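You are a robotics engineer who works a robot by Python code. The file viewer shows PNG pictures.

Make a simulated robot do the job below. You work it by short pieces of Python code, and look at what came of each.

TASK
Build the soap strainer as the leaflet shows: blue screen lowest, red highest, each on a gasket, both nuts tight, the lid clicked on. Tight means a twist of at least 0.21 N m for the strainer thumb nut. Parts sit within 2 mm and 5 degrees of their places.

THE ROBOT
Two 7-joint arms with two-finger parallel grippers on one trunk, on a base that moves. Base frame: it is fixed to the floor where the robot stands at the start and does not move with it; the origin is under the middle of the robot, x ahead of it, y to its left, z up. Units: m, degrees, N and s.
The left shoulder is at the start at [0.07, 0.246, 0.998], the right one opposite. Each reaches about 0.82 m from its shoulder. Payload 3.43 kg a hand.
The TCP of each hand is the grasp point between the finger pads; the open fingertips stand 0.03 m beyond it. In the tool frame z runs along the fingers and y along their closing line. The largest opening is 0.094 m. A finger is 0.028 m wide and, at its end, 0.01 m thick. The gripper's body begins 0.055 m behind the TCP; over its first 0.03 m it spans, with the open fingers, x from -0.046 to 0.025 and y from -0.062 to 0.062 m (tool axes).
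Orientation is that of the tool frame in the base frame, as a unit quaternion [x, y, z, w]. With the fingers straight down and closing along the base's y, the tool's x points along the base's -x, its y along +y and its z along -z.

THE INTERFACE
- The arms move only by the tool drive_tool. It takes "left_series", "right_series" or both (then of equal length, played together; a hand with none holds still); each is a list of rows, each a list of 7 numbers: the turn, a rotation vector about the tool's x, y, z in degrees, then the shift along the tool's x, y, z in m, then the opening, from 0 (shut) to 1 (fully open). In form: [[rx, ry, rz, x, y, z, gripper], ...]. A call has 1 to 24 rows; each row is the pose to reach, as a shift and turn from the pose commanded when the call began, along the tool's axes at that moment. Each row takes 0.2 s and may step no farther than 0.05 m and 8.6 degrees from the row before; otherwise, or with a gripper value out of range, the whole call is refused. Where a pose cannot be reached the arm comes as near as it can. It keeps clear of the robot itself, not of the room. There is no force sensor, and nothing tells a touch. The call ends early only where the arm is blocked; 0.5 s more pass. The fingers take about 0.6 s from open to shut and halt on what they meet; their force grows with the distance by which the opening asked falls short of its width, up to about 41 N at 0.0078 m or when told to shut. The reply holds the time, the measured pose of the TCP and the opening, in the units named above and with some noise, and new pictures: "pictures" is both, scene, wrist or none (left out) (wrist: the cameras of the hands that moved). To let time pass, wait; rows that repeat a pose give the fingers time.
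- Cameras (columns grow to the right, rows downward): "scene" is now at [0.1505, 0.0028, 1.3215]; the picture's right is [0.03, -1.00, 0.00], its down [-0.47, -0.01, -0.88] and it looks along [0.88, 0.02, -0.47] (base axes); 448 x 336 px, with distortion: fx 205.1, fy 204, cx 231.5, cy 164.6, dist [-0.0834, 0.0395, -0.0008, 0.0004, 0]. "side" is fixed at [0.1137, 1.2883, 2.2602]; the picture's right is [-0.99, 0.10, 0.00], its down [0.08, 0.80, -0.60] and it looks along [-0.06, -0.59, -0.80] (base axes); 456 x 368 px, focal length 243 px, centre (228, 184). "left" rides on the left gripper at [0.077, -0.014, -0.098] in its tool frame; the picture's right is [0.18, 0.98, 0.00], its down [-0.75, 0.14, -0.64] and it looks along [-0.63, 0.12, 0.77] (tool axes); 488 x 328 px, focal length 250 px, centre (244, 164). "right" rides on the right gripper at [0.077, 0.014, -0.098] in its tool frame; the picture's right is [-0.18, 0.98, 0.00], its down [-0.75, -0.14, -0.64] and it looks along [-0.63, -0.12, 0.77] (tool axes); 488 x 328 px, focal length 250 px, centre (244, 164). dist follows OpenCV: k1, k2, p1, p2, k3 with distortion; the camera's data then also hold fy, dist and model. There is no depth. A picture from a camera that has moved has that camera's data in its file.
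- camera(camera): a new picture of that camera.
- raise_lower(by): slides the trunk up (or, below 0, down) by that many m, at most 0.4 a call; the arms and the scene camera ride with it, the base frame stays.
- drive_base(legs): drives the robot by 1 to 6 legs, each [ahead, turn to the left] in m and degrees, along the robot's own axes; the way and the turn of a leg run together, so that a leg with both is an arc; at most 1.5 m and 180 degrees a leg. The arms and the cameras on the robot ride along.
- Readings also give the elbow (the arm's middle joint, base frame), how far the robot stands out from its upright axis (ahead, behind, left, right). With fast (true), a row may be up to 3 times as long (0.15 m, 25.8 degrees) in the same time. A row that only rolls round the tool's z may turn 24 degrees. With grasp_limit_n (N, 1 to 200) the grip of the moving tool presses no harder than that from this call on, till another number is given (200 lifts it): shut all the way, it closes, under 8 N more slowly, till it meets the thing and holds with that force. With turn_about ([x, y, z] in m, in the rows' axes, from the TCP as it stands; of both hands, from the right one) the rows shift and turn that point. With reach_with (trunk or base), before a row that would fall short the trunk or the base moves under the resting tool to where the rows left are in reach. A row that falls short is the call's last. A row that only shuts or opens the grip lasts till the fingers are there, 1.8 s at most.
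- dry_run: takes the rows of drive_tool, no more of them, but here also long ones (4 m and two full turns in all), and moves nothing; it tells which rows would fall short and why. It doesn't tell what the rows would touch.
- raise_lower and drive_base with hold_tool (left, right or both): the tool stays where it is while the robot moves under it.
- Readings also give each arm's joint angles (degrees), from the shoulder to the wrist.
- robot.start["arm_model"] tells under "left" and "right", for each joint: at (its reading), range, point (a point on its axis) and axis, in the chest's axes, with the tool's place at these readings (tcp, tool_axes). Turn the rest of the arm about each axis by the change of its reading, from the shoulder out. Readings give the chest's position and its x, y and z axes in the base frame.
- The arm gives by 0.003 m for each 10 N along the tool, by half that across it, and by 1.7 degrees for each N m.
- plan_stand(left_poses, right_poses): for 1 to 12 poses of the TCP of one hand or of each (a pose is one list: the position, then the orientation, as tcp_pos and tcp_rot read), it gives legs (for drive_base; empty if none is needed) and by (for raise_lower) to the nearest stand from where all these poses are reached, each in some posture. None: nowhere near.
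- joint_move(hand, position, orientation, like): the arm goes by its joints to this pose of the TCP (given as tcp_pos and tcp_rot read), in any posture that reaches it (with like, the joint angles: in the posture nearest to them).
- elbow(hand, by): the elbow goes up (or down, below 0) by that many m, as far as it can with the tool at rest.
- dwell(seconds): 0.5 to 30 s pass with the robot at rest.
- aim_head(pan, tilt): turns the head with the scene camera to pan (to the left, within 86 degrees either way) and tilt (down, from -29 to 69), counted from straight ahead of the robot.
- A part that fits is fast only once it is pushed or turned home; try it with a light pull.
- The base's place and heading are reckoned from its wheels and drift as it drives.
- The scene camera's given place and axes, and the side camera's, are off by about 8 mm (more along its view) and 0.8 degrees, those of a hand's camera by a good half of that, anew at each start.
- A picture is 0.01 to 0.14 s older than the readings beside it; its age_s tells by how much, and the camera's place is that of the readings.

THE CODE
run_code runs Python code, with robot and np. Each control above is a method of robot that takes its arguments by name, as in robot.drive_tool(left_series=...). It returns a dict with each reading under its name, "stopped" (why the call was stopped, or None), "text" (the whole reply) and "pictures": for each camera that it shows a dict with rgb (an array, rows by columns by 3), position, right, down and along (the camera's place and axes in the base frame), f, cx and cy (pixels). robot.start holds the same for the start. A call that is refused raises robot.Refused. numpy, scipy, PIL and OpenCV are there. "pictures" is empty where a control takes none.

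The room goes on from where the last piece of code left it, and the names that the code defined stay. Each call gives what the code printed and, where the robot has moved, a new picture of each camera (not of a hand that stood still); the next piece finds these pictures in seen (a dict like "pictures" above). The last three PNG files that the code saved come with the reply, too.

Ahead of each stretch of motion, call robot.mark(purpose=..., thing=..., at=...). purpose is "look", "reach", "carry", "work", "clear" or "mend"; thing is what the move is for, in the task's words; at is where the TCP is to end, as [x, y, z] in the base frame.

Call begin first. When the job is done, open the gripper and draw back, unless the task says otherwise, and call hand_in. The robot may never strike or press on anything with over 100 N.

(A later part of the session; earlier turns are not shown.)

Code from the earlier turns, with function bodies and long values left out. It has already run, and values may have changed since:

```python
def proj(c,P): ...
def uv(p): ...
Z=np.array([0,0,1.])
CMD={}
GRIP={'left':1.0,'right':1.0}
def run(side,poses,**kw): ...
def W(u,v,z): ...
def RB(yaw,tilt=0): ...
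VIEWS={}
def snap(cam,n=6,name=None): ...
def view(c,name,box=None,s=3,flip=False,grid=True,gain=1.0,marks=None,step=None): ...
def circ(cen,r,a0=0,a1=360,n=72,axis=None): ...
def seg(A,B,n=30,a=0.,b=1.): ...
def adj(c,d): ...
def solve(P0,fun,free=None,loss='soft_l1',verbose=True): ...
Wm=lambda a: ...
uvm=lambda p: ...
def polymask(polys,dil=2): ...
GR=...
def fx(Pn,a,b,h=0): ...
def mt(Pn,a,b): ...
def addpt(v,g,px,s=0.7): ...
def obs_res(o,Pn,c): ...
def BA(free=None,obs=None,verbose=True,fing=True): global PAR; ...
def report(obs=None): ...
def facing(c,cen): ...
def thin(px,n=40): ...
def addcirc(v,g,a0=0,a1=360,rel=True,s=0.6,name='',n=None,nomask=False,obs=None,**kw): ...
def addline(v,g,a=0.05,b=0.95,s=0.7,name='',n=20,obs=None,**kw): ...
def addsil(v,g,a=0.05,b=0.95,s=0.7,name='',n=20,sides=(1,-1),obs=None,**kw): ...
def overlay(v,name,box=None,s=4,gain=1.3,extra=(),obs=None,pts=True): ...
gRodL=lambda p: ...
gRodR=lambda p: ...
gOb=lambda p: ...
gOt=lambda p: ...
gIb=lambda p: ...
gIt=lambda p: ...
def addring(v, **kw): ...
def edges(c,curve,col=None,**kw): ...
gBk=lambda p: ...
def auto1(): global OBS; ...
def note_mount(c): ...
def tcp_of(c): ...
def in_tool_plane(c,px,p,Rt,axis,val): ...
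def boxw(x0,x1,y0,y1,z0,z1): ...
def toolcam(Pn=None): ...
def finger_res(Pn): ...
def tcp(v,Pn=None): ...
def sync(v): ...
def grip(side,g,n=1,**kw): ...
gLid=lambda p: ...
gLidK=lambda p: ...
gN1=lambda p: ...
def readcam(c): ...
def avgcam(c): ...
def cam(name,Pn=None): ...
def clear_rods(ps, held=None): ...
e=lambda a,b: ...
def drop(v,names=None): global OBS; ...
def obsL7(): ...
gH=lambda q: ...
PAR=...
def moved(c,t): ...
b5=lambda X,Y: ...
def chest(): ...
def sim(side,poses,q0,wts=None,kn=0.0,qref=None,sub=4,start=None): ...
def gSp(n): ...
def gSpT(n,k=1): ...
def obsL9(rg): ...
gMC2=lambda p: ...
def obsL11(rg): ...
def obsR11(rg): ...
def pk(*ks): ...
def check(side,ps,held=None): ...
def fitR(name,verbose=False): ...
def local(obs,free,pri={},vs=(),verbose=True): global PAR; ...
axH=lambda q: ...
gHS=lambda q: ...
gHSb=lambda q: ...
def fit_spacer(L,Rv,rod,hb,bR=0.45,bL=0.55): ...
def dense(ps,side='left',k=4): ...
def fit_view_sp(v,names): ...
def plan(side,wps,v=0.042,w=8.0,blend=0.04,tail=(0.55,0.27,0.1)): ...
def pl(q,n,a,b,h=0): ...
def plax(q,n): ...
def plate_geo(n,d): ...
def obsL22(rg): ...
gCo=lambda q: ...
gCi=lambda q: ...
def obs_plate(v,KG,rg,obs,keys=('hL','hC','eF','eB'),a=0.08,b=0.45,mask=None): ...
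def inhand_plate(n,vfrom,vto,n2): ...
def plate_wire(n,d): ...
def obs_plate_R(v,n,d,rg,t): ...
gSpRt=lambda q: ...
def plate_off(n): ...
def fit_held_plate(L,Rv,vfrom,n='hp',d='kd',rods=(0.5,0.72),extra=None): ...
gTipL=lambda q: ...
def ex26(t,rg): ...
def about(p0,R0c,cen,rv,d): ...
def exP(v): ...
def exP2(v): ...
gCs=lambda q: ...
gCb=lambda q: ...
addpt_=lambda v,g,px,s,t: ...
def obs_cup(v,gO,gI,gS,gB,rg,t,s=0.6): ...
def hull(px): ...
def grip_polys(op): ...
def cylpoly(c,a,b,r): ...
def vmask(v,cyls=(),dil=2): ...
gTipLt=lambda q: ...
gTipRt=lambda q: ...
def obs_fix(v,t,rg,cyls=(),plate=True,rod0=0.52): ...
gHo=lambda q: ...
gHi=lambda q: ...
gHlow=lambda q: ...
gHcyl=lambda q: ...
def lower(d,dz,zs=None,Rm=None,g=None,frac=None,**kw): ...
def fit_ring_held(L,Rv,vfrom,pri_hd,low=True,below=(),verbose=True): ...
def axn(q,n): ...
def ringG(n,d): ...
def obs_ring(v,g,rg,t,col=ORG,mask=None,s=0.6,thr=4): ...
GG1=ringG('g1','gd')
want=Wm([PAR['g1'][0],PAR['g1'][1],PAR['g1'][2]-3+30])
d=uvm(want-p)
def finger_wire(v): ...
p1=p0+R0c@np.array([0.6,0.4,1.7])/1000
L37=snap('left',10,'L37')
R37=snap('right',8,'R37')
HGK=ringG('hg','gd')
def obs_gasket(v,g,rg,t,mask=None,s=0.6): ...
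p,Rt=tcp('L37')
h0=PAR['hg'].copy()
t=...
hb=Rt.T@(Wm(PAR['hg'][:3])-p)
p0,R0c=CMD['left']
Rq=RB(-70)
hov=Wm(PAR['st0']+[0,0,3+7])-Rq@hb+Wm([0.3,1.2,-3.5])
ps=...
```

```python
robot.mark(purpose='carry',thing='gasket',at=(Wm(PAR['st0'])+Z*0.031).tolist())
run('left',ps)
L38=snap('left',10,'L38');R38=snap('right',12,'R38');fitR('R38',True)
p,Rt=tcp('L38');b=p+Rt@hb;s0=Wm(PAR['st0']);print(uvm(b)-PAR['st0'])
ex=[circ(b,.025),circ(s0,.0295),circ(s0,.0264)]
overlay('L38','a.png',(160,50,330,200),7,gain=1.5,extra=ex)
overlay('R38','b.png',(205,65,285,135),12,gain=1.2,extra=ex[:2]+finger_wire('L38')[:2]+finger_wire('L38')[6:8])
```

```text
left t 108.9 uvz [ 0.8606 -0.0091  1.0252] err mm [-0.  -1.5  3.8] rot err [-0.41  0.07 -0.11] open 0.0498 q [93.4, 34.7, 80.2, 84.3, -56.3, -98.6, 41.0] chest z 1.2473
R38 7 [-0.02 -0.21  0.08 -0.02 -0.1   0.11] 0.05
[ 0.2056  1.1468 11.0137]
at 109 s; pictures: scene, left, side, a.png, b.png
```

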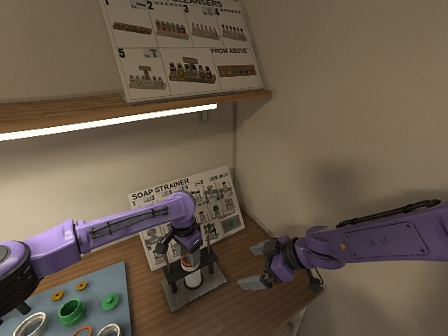

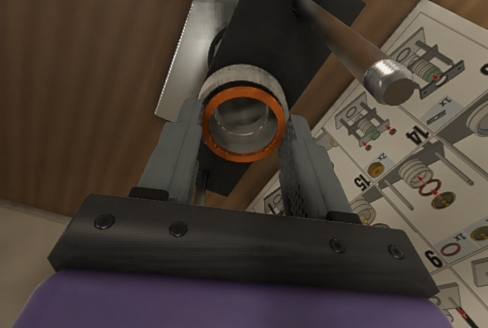

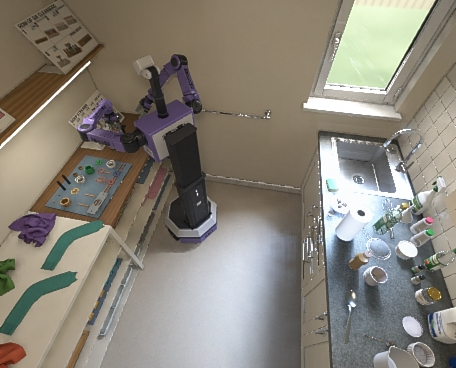

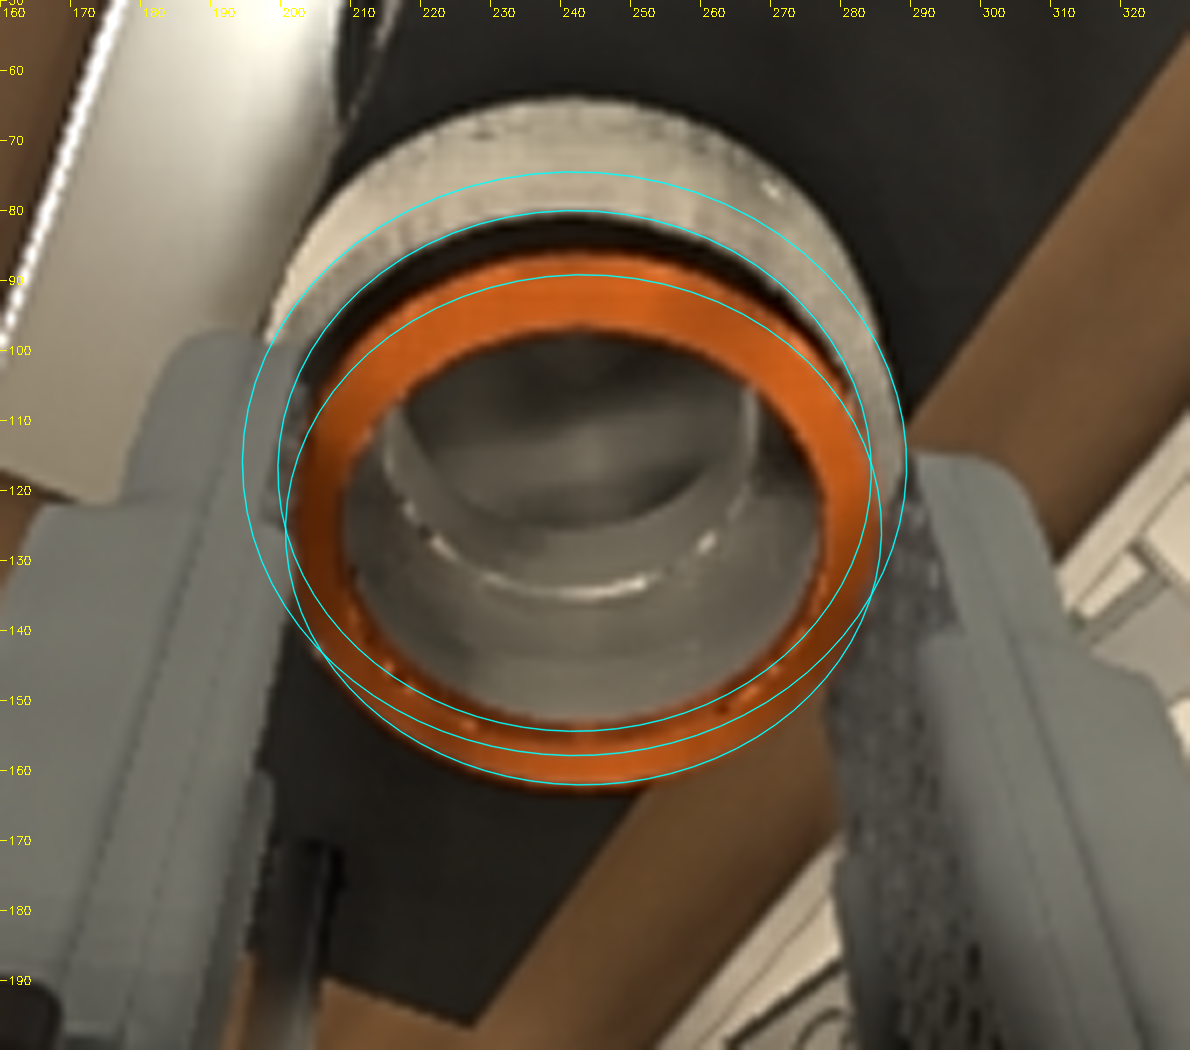

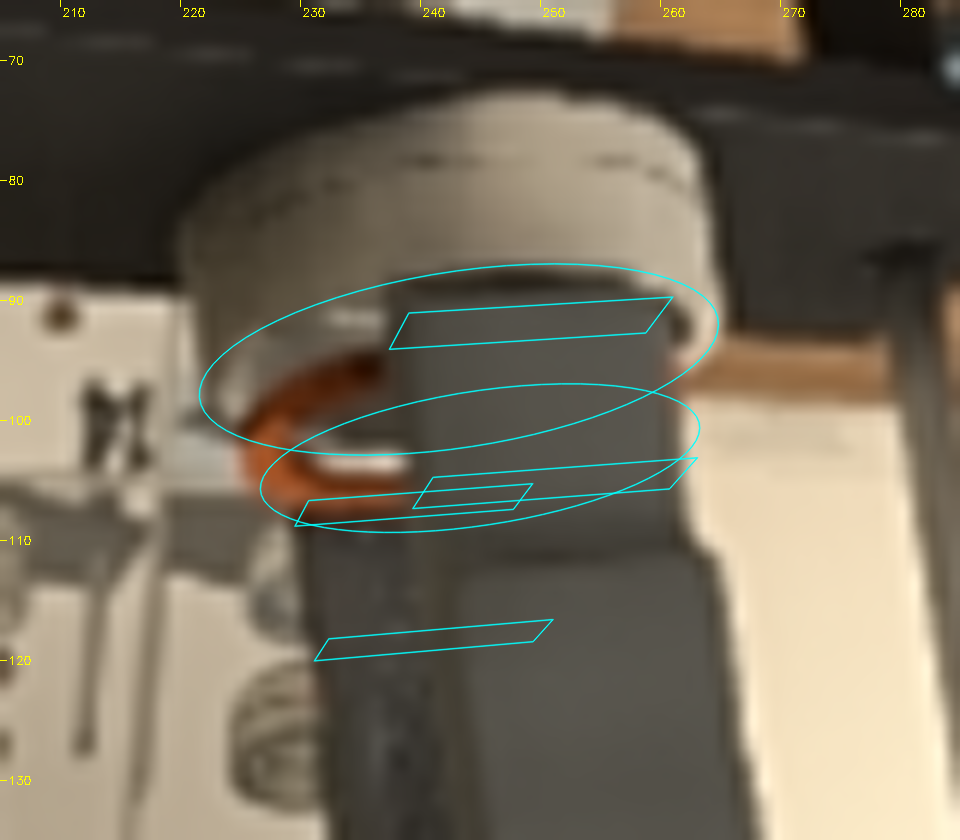

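```python
PAR['sd']=np.array([29.45,26.45,18.0,11.55,16.8])
def stG(n):
    c0=lambda q:Wm(q[n][:3])
    return dict(o=lambda q:(c0(q),q['sd'][0]/1000),i=lambda q:(c0(q),q['sd'][1]/1000),low=lambda q:(c0(q)-Z*q['sd'][2]/1000,q['sd'][0]/1000),b=lambda q:(c0(q)-Z*q['sd'][3]/1000,q['sd'][4]/1000),cyl=lambda q:(c0(q)-Z*0.017,c0(q),q['sd'][0]/1000))
def rmask(Lv,Rv,dil=1):
    c=cam(Rv);fw=finger_wire(Lv);p,Rt=tcp(Lv);o=VIEWS[Lv]['st']['left_opening']/2
    polys=[hull(proj(c,p+np.array([[x,s_*y,z] for x in(-.015,.015) for y in(o,o+.013) for z in(.032,-.06)])@Rt.T)) for s_ in(-1,)]
    return polymask(GR+polys,dil)
def fit_gasket_over(L,Rv,sn,hb,low=True):
    SG=stG(sn);p,Rt=tcp(L);PAR['hg']=np.r_[uvm(p+Rt@hb),0,0];h0=PAR['hg'].copy();s0=PAR[sn].copy()
    for rg in(3,2,1.6):
        t=[];obs_fix(L,t,max(rg,2),[(Wm(PAR[sn])-Z*(PAR[sn][2]-971)/1000,Wm(PAR[sn])+Z*.012,.0305)])
        addcirc(L,SG['i'],-55,55,rng=rg,mask=None,obs=t,name='i',col=(.6,.6,.6))
        if low: addcirc(L,SG['low'],-70,70,rng=rg,mask=None,obs=t,name='low',col=(-.6,-.6,-.6))
        col=np.array([.9,.1,-.35])
        addcirc(L,HGK['ob'],-50,50,rng=rg,mask=None,obs=t,name='ob',col=(-.9,-.3,0));addcirc(L,HGK['ot'],125,235,rng=rg,mask=None,obs=t,name='ot',col=(-.9,-.3,0))
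        addcirc(L,HGK['it'],-85,85,rng=rg,mask=None,obs=t,name='it',col=col)
        m=rmask(L,Rv);og=np.array([.6,-.4,-.7])
        addcirc(Rv,HGK['ob'],20,85,rng=rg,mask=m,obs=t,name='Rob',col=np.array([.0,.7,.7]),n=10);addcirc(Rv,HGK['ot'],95,165,rng=rg,mask=m,obs=t,name='Rot',col=-np.array([.8,0,-.6]),n=10)
        addsil(Rv,SG['cyl'],0.1,0.8,rng=min(rg,2),obs=t,name='cyl',n=8,thr=2)
        local(t,['hg',sn],{'hg':(h0,[2,2,2,10,10]),sn:(s0,[.3,.3,.3])},vs=[L],verbose=rg<1.8)
    report(t);p,Rt=tcp(L)
    print('\ngasket - rim',(PAR['hg'][:3]-PAR[sn]).round(2),'in hand',(Rt.T@(Wm(PAR['hg'][:3])-p)*1000).round(2),'tips above rim',round(uvm(p)[2]-30-PAR[sn][2],2),'err',uvm(p-CMD['left'][0]).round(2));return t
t=fit_gasket_over('L38','R38','st0',hb)
overlay('L38','a.png',(170,50,320,180),7,gain=1.5,obs=t);overlay('R38','b.png',(210,70,275,120),16,gain=1.2,obs=t)
```

```text
n 207 rms 0.69 med 0.33
  st0 [860.06  -8.   989.88] +- [0.14 0.13 0.33]
  hg [861.05  -7.68 997.42 -21.23  27.61] +- [ 0.19  0.23  0.43 12.66 12.28]
  dL38 [ 0.63 -0.66  1.31  0.02 -0.12  0.03] +- [0.24 0.14 0.22 0.05 0.09 0.08]
L38 circ tipL (16, np.float64(0.18), np.float64(0.21)) | L38 sil rodL (13, np.float64(0.07), np.float64(0.17)) | L38 sil rodL (14, np.float64(-0.12), np.float64(0.39)) | L38 sil rodR (5, np.float64(0.02), np.float64(0.82)) | L38 line eF (9, np.float64(0.46), np.float64(0.94)) | L38 line eB (17, np.float64(-0.11), np.float64(0.15)) | L38 line eR (11, np.float64(-0.14), np.float64(0.05)) | L38 line right (1, np.float64(-0.5), np.float64(0.0)) | L38 circ i (13, np.float64(-0.0), np.float64(0.24)) | L38 circ low (17, np.float64(0.13), np.float64(0.11)) | L38 circ ob (12, np.float64(-0.32), np.float64(0.14)) | L38 circ ot (12, np.float64(-0.32), np.float64(0.17)) | L38 circ it (21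, np.float64(-0.21), np.float64(0.41)) | R38 circ Rob (9, np.float64(-0.71), np.float64(0.15)) | R38 circ Rot (8, np.float64(-0.17), np.float64(0.13)) | R38 sil cyl (7, np.float64(-0.18), np.float64(0.26)) | R38 sil cyl (8, np.float64(-0.48), np.float64(0.1)) | 
gasket - rim [0.99 0.32 7.53] in hand [ 0.    0.07 27.01] tips above rim 4.54 err [0.33 0.01 3.07]
at 109 s; pictures: a.png, b.png
```

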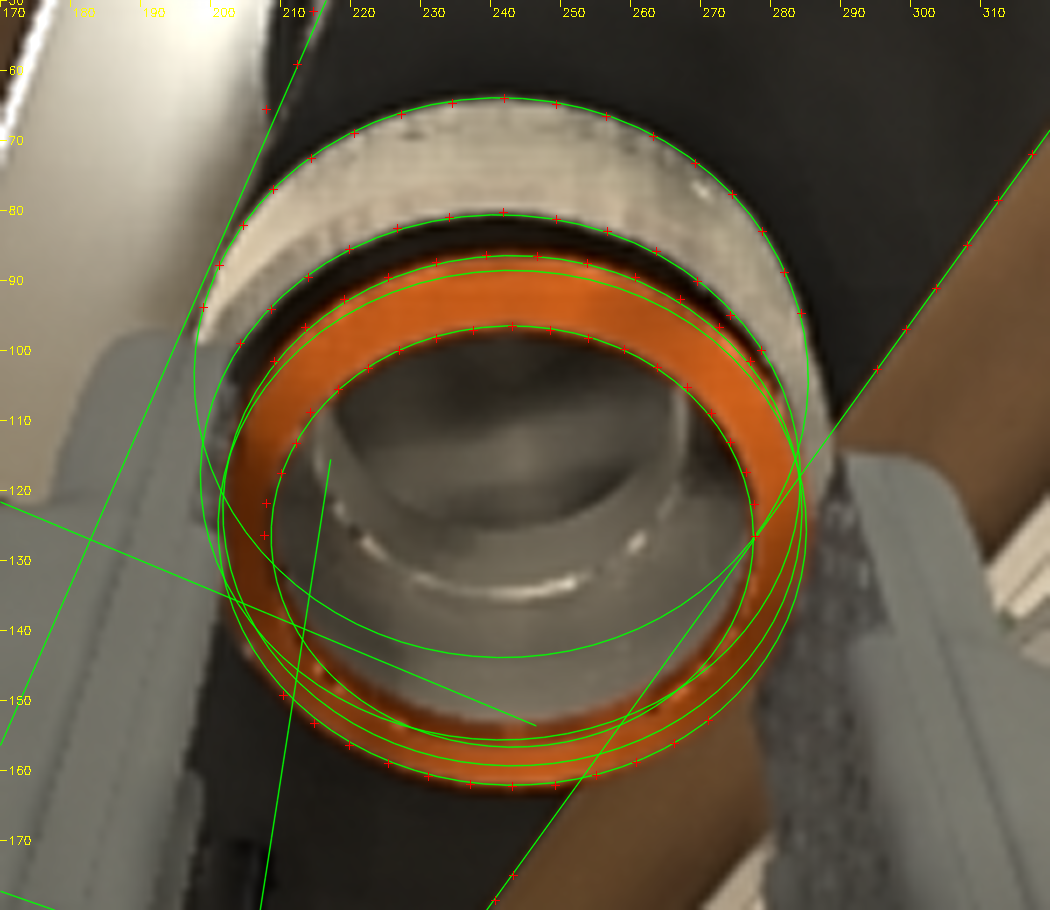

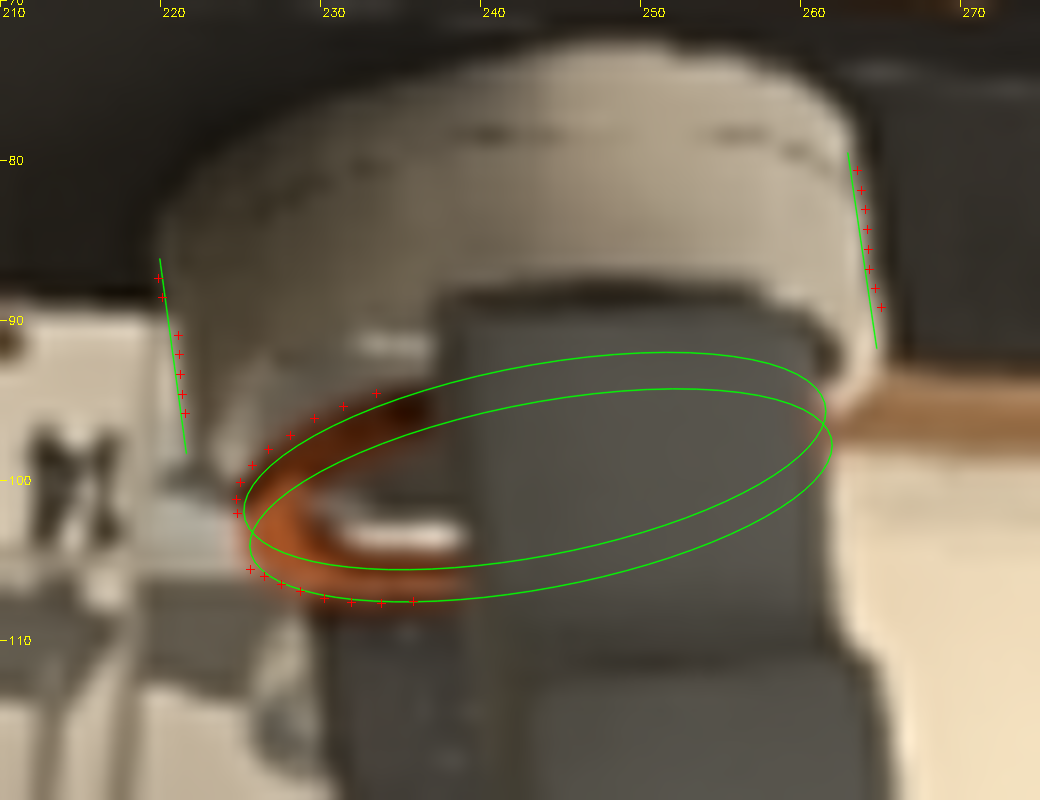

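```python
import inspect
print(list(VIEWS.keys()))
import os,glob
print(sorted(glob.glob('*.png'),key=os.path.getmtime))
print({k:np.round(v,2).tolist() for k,v in PAR.items() if not k.startswith('dL') and not k.startswith('dR')})
print(uvm(CMD['left'][0]),GRIP)
print(os.getcwd())
```

```text
['S1', 'L1', 'R1', 'S2', 'R2', 'L2', 'L3', 'L4', 'S4', 'R4', 'L5', 'L6', 'L7', 'R7', 'S7', 'L8', 'R8', 'L9', 'R9', 'R10', 'S10', 'R11', 'L11', 'L12', 'L13', 'R13', 'L14', 'R14', 'L15', 'R15', 'L16', 'L17', 'R17', 'L18', 'L19', 'R19', 'L20', 'R20', 'L21', 'R21', 'L22', 'R22', 'L23', 'L24', 'L25', 'R25', 'L26', 'R26', 'L27', 'R27', 'L28', 'R28', 'L29', 'R29', 'L30', 'R30', 'L31', 'L32', 'R32', 'L33', 'R33', 'L34', 'R34', 'L35', 'R35', 'L36', 'R36', 'L37', 'R37', 'L38', 'R38']
['c.png', 'a.png', 'b.png']
{'mL': [-0.05, -0.19, -5.38, -0.03, 0.3, 0.17], 'fing': [13.26, 29.83, 47.25], 'bolt': [24.0, -63.46, 21.3, 38.84], 'corn': [23.2, -54.71, 46.68], 'mR': [0.38, -0.65, 5.76, 0.17, -0.16, 0.07], 'mS': [-1.44, 3.38, 1.68, -0.19, -0.65, -0.22], 'fix': [859.85, -8.35, 873.19, 2.49], 'fdim': [68.02, 3.88, 99.56, 59.08], 'fring': [32.66, 28.75, 6.19], 'rodh': 205.72, 'mat': [1064.41, 200.41, 870.38, -0.74], 'bk': [1005.05, 251.05, 943.4, 26.56], 'dS1': [0.0, -0.06, 0.14, 0.02, -0.0, -0.0], 'dS4': [-0.04, 0.15, -0.12, -0.02, -0.01, -0.0], 'bkb': [26.5], 'dT': [-0.72, 0.55, 1.58], 'lid': [915.33, 251.98, 880.77, 24.43], 'lidk': [894.2, 8.0], 'nut1': [1016.89, 336.02, 884.36, 15.0], 'h': [860.08, -7.94, 989.69], 'hr': [8.74], 'sp1': [1021.32, 640.49], 'sp2': [1020.5, 585.11], 'sp3': [1019.76, 529.78], 'spd': [90.58, 8.86, 4.47], 'matw': [479.03], 'ht': [3.57, 1.3], 'kp': [814.26, 579.27, 884.58, -0.8], 'kd': [30.06, 84.81, 21.04, 4.92, 6.47], 'cup': [929.41, 631.93, 921.65, 29.72, 25.96], 'hp':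 [861.08, -8.64, 970.55, 3.15, 0.49, -0.26], 'seat': [11.55, 16.72], 'lp': [860.03, -8.84, 970.97, 2.38], 'tipr': [2.89], 'hd': [29.49, 26.44, 17.6], 'st0': [860.06, -8.0, 989.88], 'gd': [25.02, 20.54, 3.0], 'g1': [721.28, 253.68, 884.2], 'hg': [861.05, -7.68, 997.42, -21.23, 27.61], 'sd': [29.45, 26.45, 18.0, 11.55, 16.8]}
[ 860.6402   -7.5377 1021.3539] {'left': 0.0, 'right': 1.0}
/workdir/runs/start0
at 109 s; pictures: none, as the robot has not moved
```

```python
view(VIEWS['L38'],'a.png',None,2.5,gain=1.2)
view(VIEWS['R38'],'b.png',None,2.5,gain=1.2)
c=snap('scene',6,'S38');view(c,'c.png',None,2.5,gain=1.2)
```

```text
at 109 s; pictures: a.png, b.png, c.png
```

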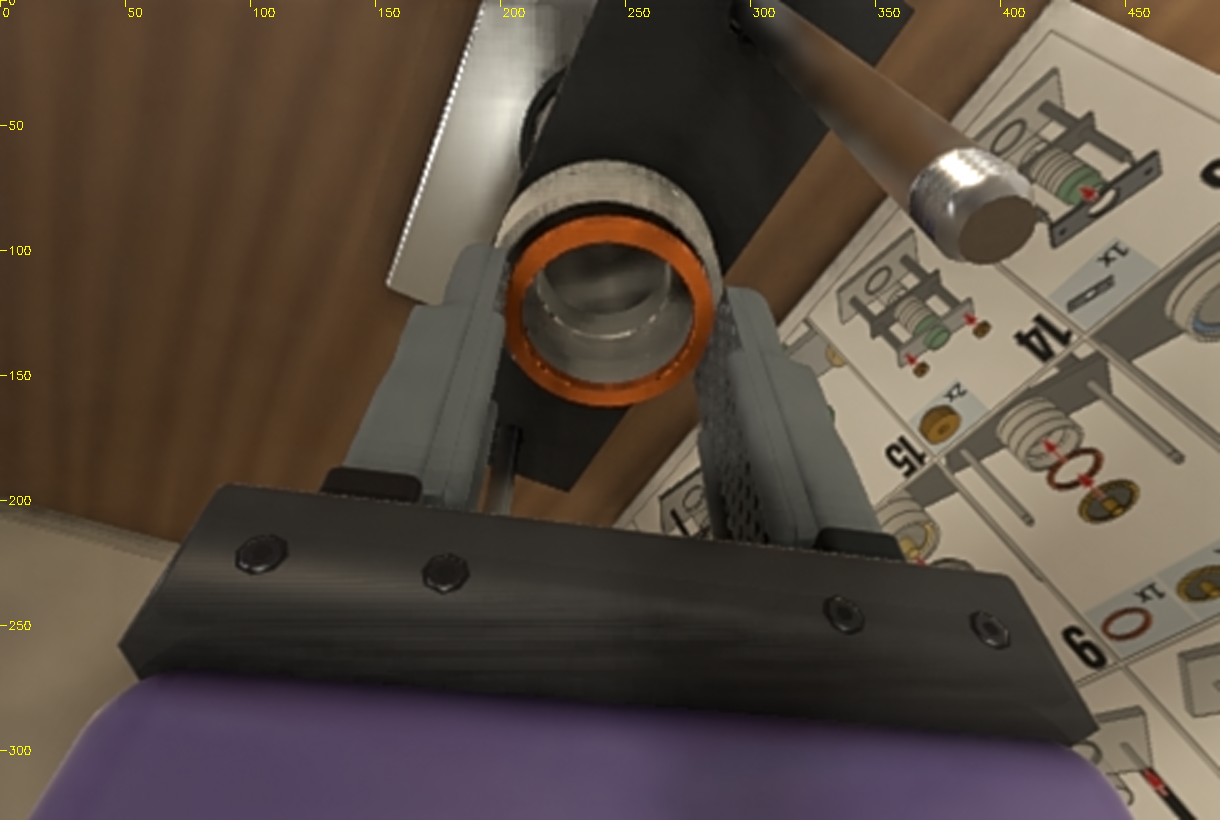

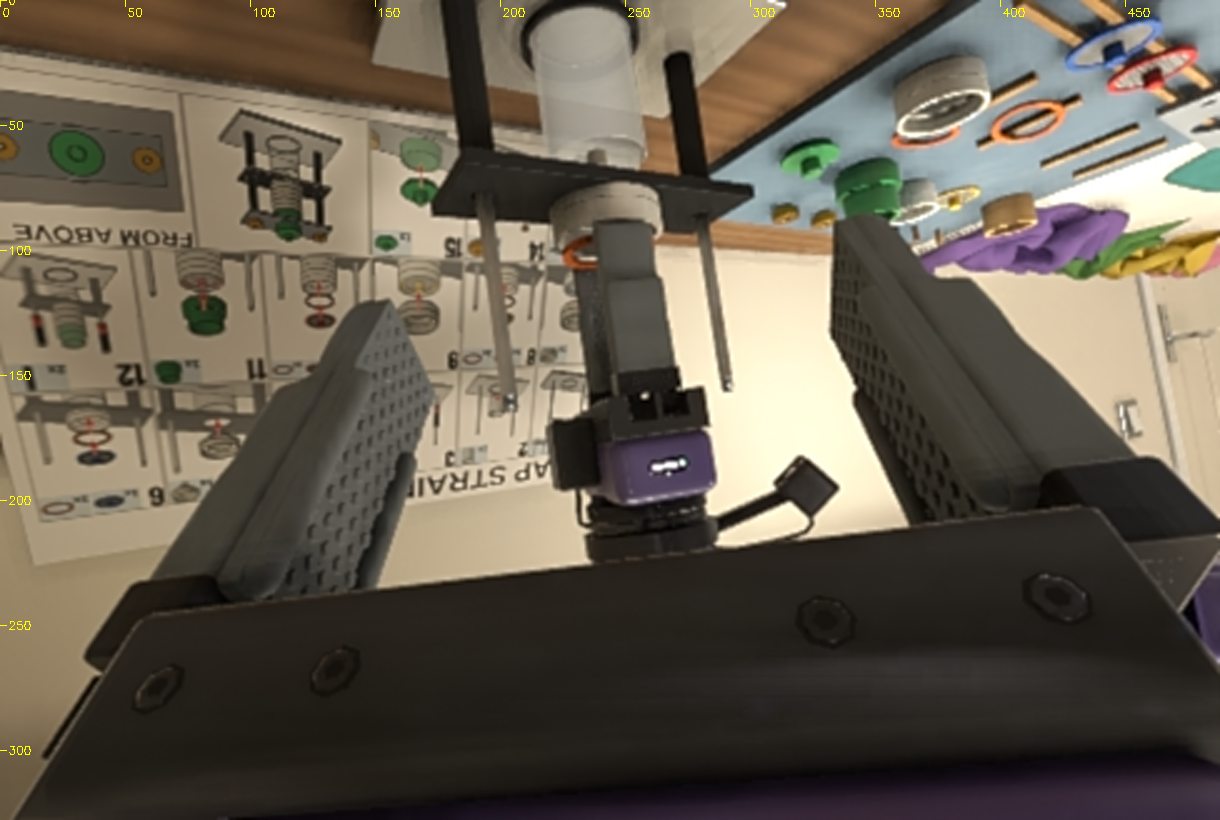

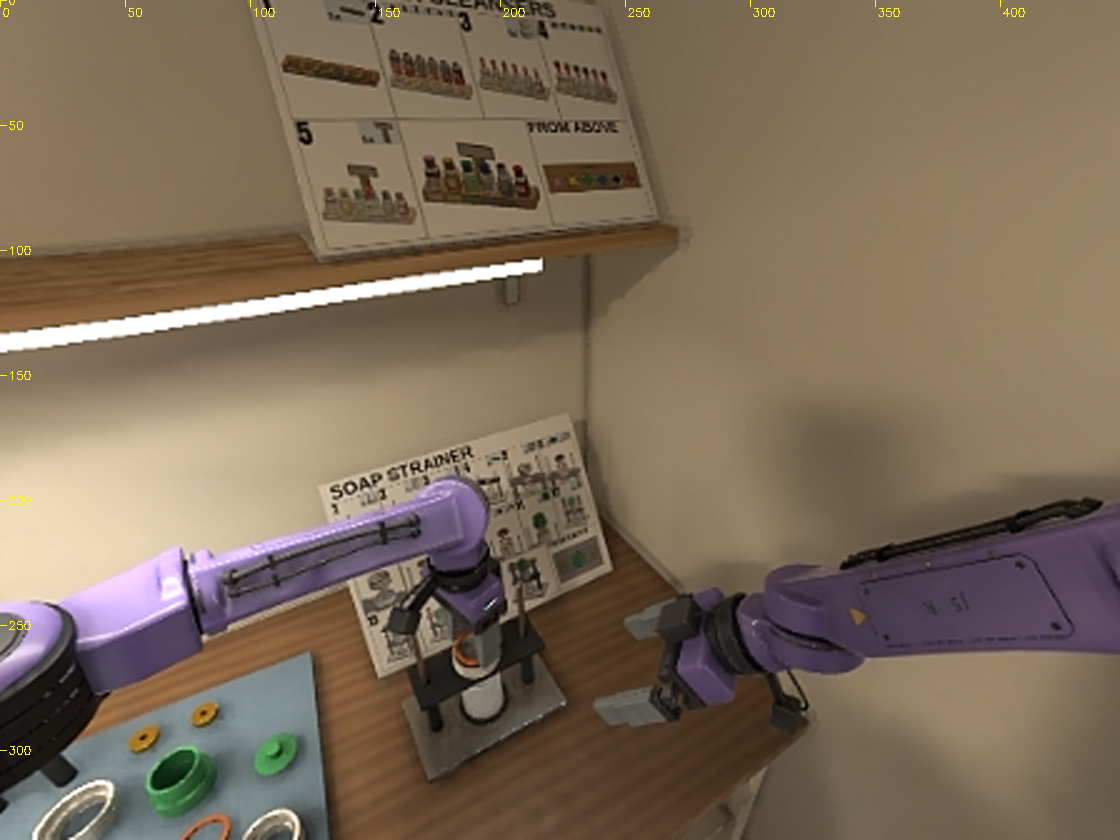

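```python
p,Rt=tcp('L38');hb=Rt.T@(Wm(PAR['hg'][:3])-p);print(hb*1000)
robot.mark(purpose='carry',thing='gasket into the outlet cup',at=list(CMD['left'][0]+Wm([-1.0,0,-2.6])))
lower([-1.0,0.0],2.6,[1.5])
snap('left',8,'L39');snap('right',8,'R39');fitR('R39')
t=fit_gasket_over('L39','R39','st0',hb)
overlay('L39','a.png',(180,45,310,185),7,obs=t);overlay('R39','b.png',(200,55,290,125),10,obs=t,pts=False)
```

```text
[ 0.0018  0.0669 27.0061]
left t 109.6 uvz [ 0.8582 -0.0091  1.0221] err mm [-1.4 -1.6  3.3] rot err [-0.32 -0.01 -0.11] open 0.0498 q [93.2, 34.6, 80.0, 84.6, -56.7, -98.2, 41.1] chest z 1.2473
n 202 rms 0.65 med 0.35
  st0 [859.93  -7.95 989.98] +- [0.15 0.13 0.29]
  hg [859.44  -7.89 995.2  -19.26  25.38] +- [ 0.2   0.24  0.46 12.95 12.42]
  dL39 [ 0.81 -0.24  0.93  0.   -0.16  0.03] +- [0.27 0.13 0.23 0.05 0.09 0.08]
L39 circ tipL (16, np.float64(0.0), np.float64(0.37)) | L39 sil rodL (13, np.float64(0.05), np.float64(0.43)) | L39 sil rodL (15, np.float64(-0.22), np.float64(0.42)) | L39 sil rodR (2, np.float64(-0.35), np.float64(0.03)) | L39 sil rodR (3, np.float64(-0.02), np.float64(0.61)) | L39 line eF (7, np.float64(0.07), np.float64(0.91)) | L39 line eB (16, np.float64(0.02), np.float64(0.17)) | L39 line eR (10, np.float64(-0.09), np.float64(0.06)) | L39 circ i (13, np.float64(-0.07), np.float64(0.13)) | L39 circ low (17, np.float64(0.12), np.float64(0.11)) | L39 circ ob (12, np.float64(-0.32), np.float64(0.15)) | L39 circ ot (13, np.float64(-0.4), np.float64(0.3)) | L39 circ it (21, np.float64(-0.1), np.float64(0.28)) | R39 circ Rob (7, np.float64(-0.88), np.float64(0.06)) | R39 circ Rot (8, np.float64(-0.04), np.float64(0.53)) | R39 sil cyl (7, np.float64(-0.13), np.float64(0.3)) | R39 sil cyl (8, np.float64(-0.4), np.float64(0.05)) | 
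gasket - rim [-0.48  0.06  5.22] in hand [ 0.06  0.1  26.92] tips above rim 2.14 err [-0.31 -0.31  3.36]
at 110 s; pictures: scene, side, a.png, b.png
```

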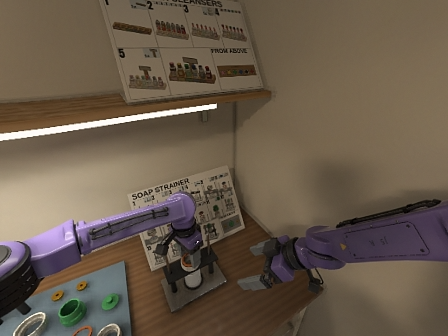

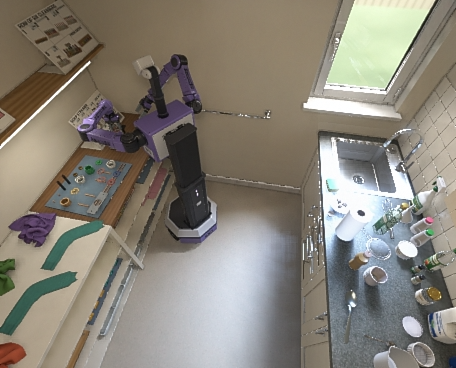

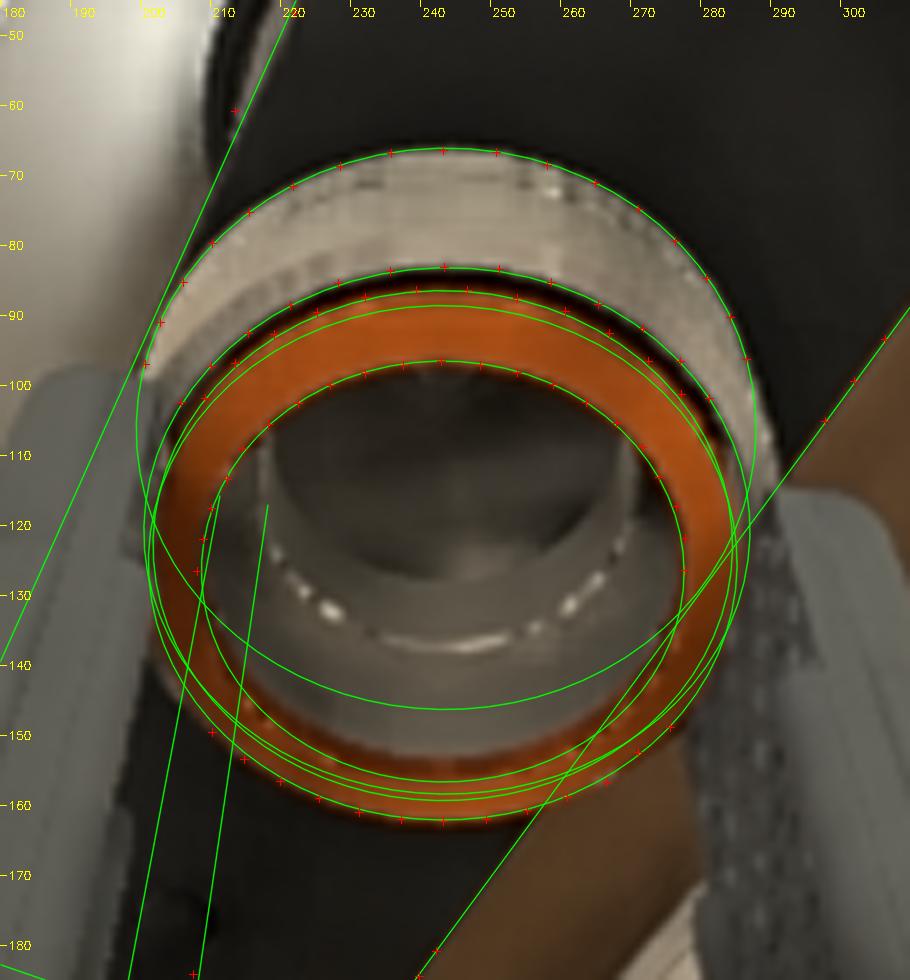

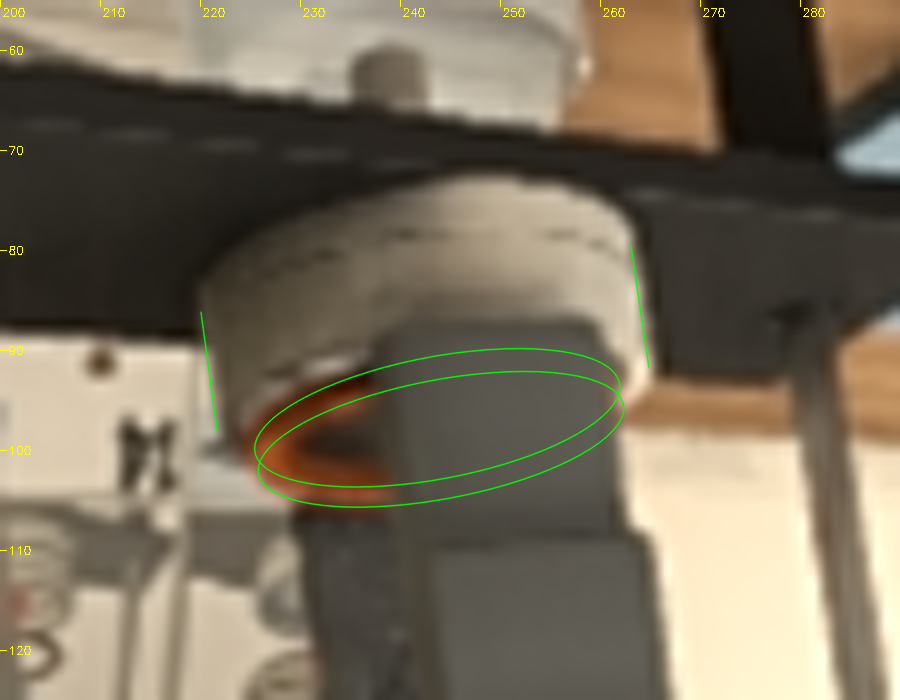

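```python
p0,R0c=CMD['left'];p1=p0+Wm([0.3,0,-1.4])
run('left',[(p1,R0c,0.0),(p1,R0c,0.0),(p1,R0c,0.62)])
snap('left',8,'L40');snap('right',8,'R40');fitR('R40')
view(VIEWS['L40'],'a.png',(180,45,310,185),7,gain=1.5);view(VIEWS['R40'],'b.png',(200,55,290,125),10,gain=1.3)
```

```text
left t 110.5 uvz [ 0.8598 -0.0081  1.0207] err mm [-0.1 -0.5  3.3] rot err [-0.32 -0.01  0.38] open 0.0585 q [91.3, 34.8, 81.8, 84.4, -58.0, -98.9, 41.8] chest z 1.25
at 111 s; pictures: scene, left, side, a.png, b.png
```

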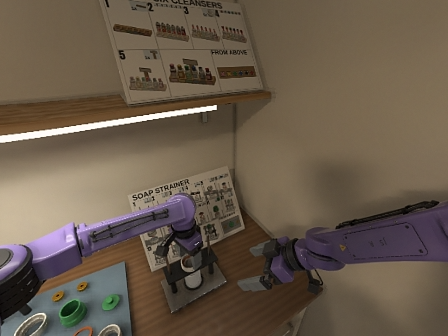

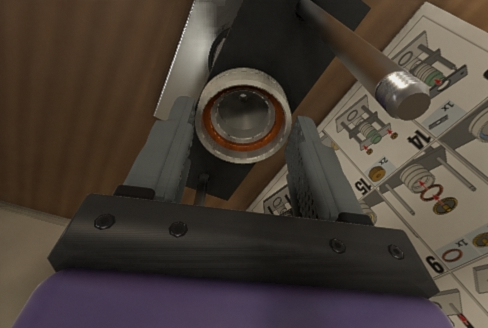

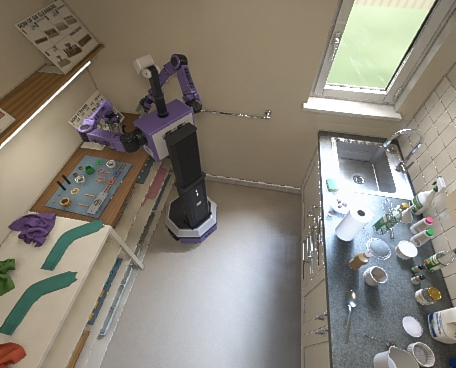

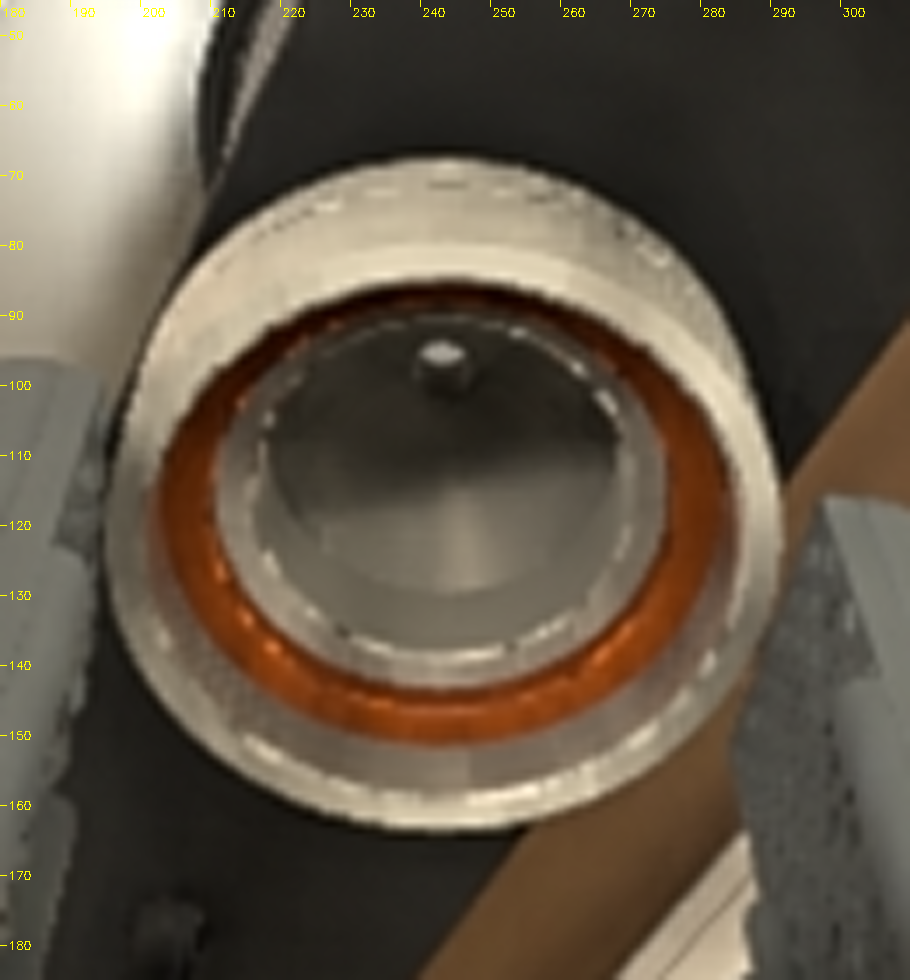

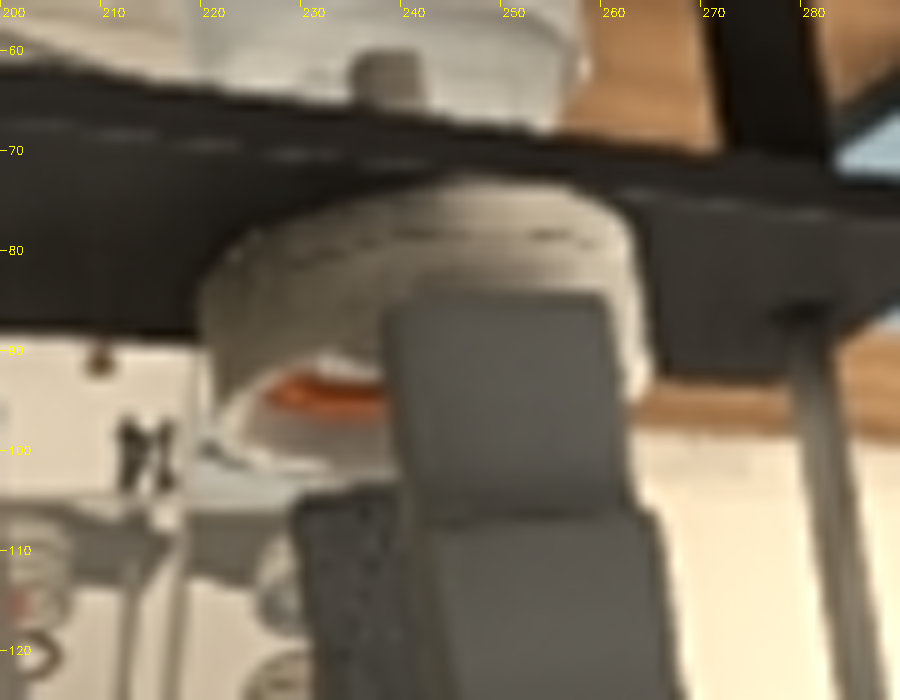

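```python
def fit_gasket_in(L,sn,depth=8.55,below=None):
    SG=stG(sn);s0=PAR[sn].copy();PAR['hg']=np.r_[s0-[0,0,depth],0,0];h0=PAR['hg'].copy()
    for rg in(2.5,1.6):
        t=[];obs_fix(L,t,max(rg,2),[(Wm(PAR[sn])-Z*(PAR[sn][2]-971)/1000,Wm(PAR[sn]),.0305)])
        addcirc(L,SG['i'],-60,60,rng=rg,mask=None,obs=t,name='i',col=(.6,.6,.6));addcirc(L,SG['o'],120,240,rng=rg,mask=None,obs=t,name='o',col=(-.6,-.6,-.6))
        addcirc(L,HGK['ot'],100,260,rng=rg,mask=None,obs=t,name='ot',col=(0,.7,.7));addcirc(L,HGK['it'],-90,90,rng=rg,mask=None,obs=t,name='it',col=(0,-.7,-.7));addcirc(L,HGK['ib'],110,250,rng=rg,mask=None,obs=t,name='ib',col=(0,-.7,-.7))
        local(t,['hg',sn],{'hg':(h0,[2,2,3,80,80]),sn:(s0,[.3,.3,.3])},vs=[L],verbose=rg<2)
    report(t);print('\ngasket-rim',(PAR['hg'][:3]-PAR[sn]).round(2),'tilt mrad',PAR['hg'][3:].round(0));return t
t=fit_gasket_in('L40','st0');overlay('L40','a.png',(180,45,310,185),7,obs=t)
for v in VIEWS:
    if v[0]=='L':
        c=cam(v);P=Wm([725,326,890]);px=proj(c,P)[0];d=np.linalg.norm(P-c['position'])
        if (P-c['position'])@c['along']>0 and 0<px[0]<488 and 0<px[1]<230: print(v,px.round(0),round(d,3),uvm(c['position']).round(0))
```

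```text
n 199 rms 0.63 med 0.29
  st0 [859.99  -8.   989.94] +- [0.16 0.15 0.23]
  hg [859.06  -7.64 983.44 -20.45 -34.93] +- [ 0.25  0.36  0.72 13.22 12.24]
  dL40 [-0.01 -0.35  0.57 -0.   -0.14  0.04] +- [0.23 0.12 0.18 0.05 0.08 0.08]
L40 circ tipL (15, np.float64(-0.01), np.float64(0.38)) | L40 sil rodL (14, np.float64(0.17), np.float64(0.26)) | L40 sil rodL (16, np.float64(-0.53), np.float64(0.53)) | L40 sil rodR (4, np.float64(0.02), np.float64(0.27)) | L40 sil rodR (4, np.float64(0.03), np.float64(0.22)) | L40 line eF (10, np.float64(-0.04), np.float64(0.74)) | L40 line eB (20, np.float64(0.01), np.float64(0.23)) | L40 line eR (13, np.float64(0.11), np.float64(0.11)) | L40 circ i (15, np.float64(0.09), np.float64(0.33)) | L40 circ o (15, np.float64(0.02), np.float64(0.13)) | L40 circ ot (20, np.float64(-0.13), np.float64(0.17)) | L40 circ it (22, np.float64(-0.05), np.float64(0.78)) | L40 circ ib (17, np.float64(0.14), np.float64(0.12)) | 
gasket-rim [-0.93  0.36 -6.51] tilt mrad [-20. -35.]
L22 [158. 228.] 0.435 [ 795.  680. 1133.]
L36 [335.   9.] 0.13 [ 682.  323. 1013.]
L37 [332.  12.] 0.129 [ 682.  325. 1012.]
at 111 s; pictures: a.png
```

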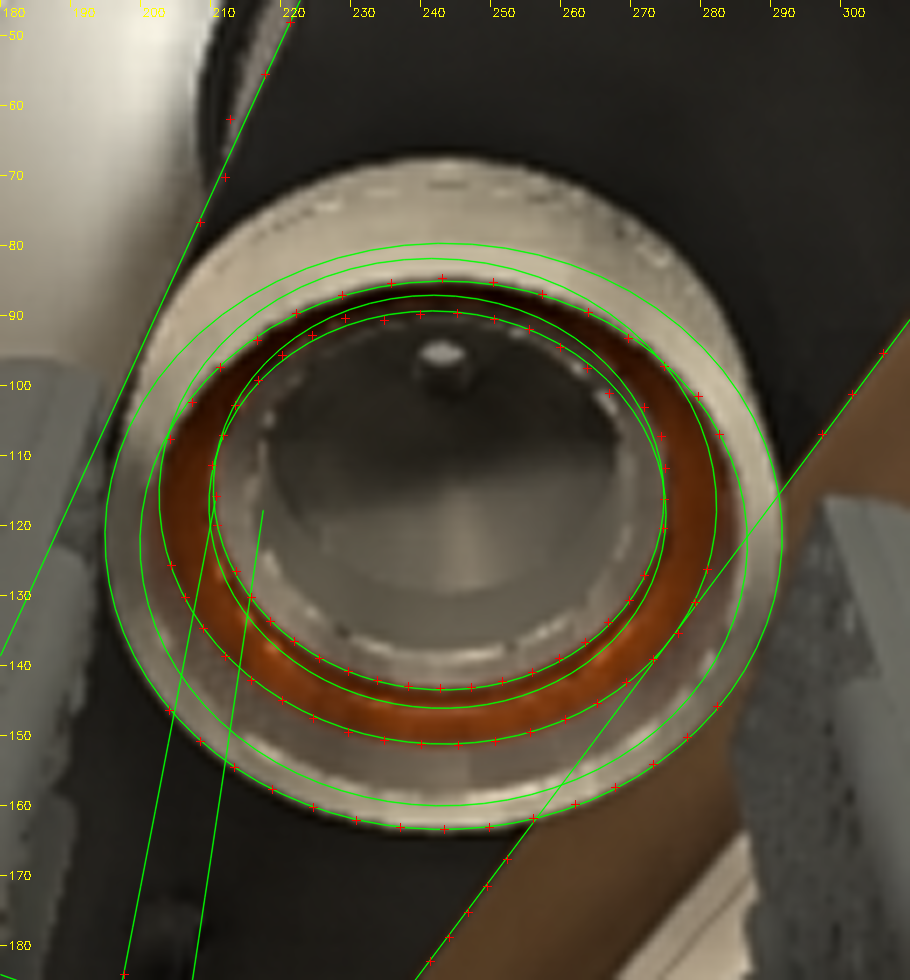

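```python
SG=stG('st0')
ex=[circ(Wm(PAR['st0']),.02945),circ(Wm(PAR['st0']),.02645)]
c=cam('R40');mk=[(proj(c,e),(0,255,255)) for e in ex]
for dz,col in((6.5,(0,255,0)),(8.55,(255,0,255))):
    mk+=[(proj(c,circ(Wm(PAR['st0']+[-.5,0,-dz]),r_,-40,140,30)),col) for r_ in(.025,.0205)]
view(c,'a.png',(212,80,252,110),24,gain=1.3,marks=mk)
view(VIEWS['L37'],'b.png',(150,0,420,200),4.5,gain=1.3)
view(VIEWS['R38'],'c.png',(350,0,488,80),9,gain=1.2)
```

```text
at 111 s; pictures: a.png, b.png, c.png
```

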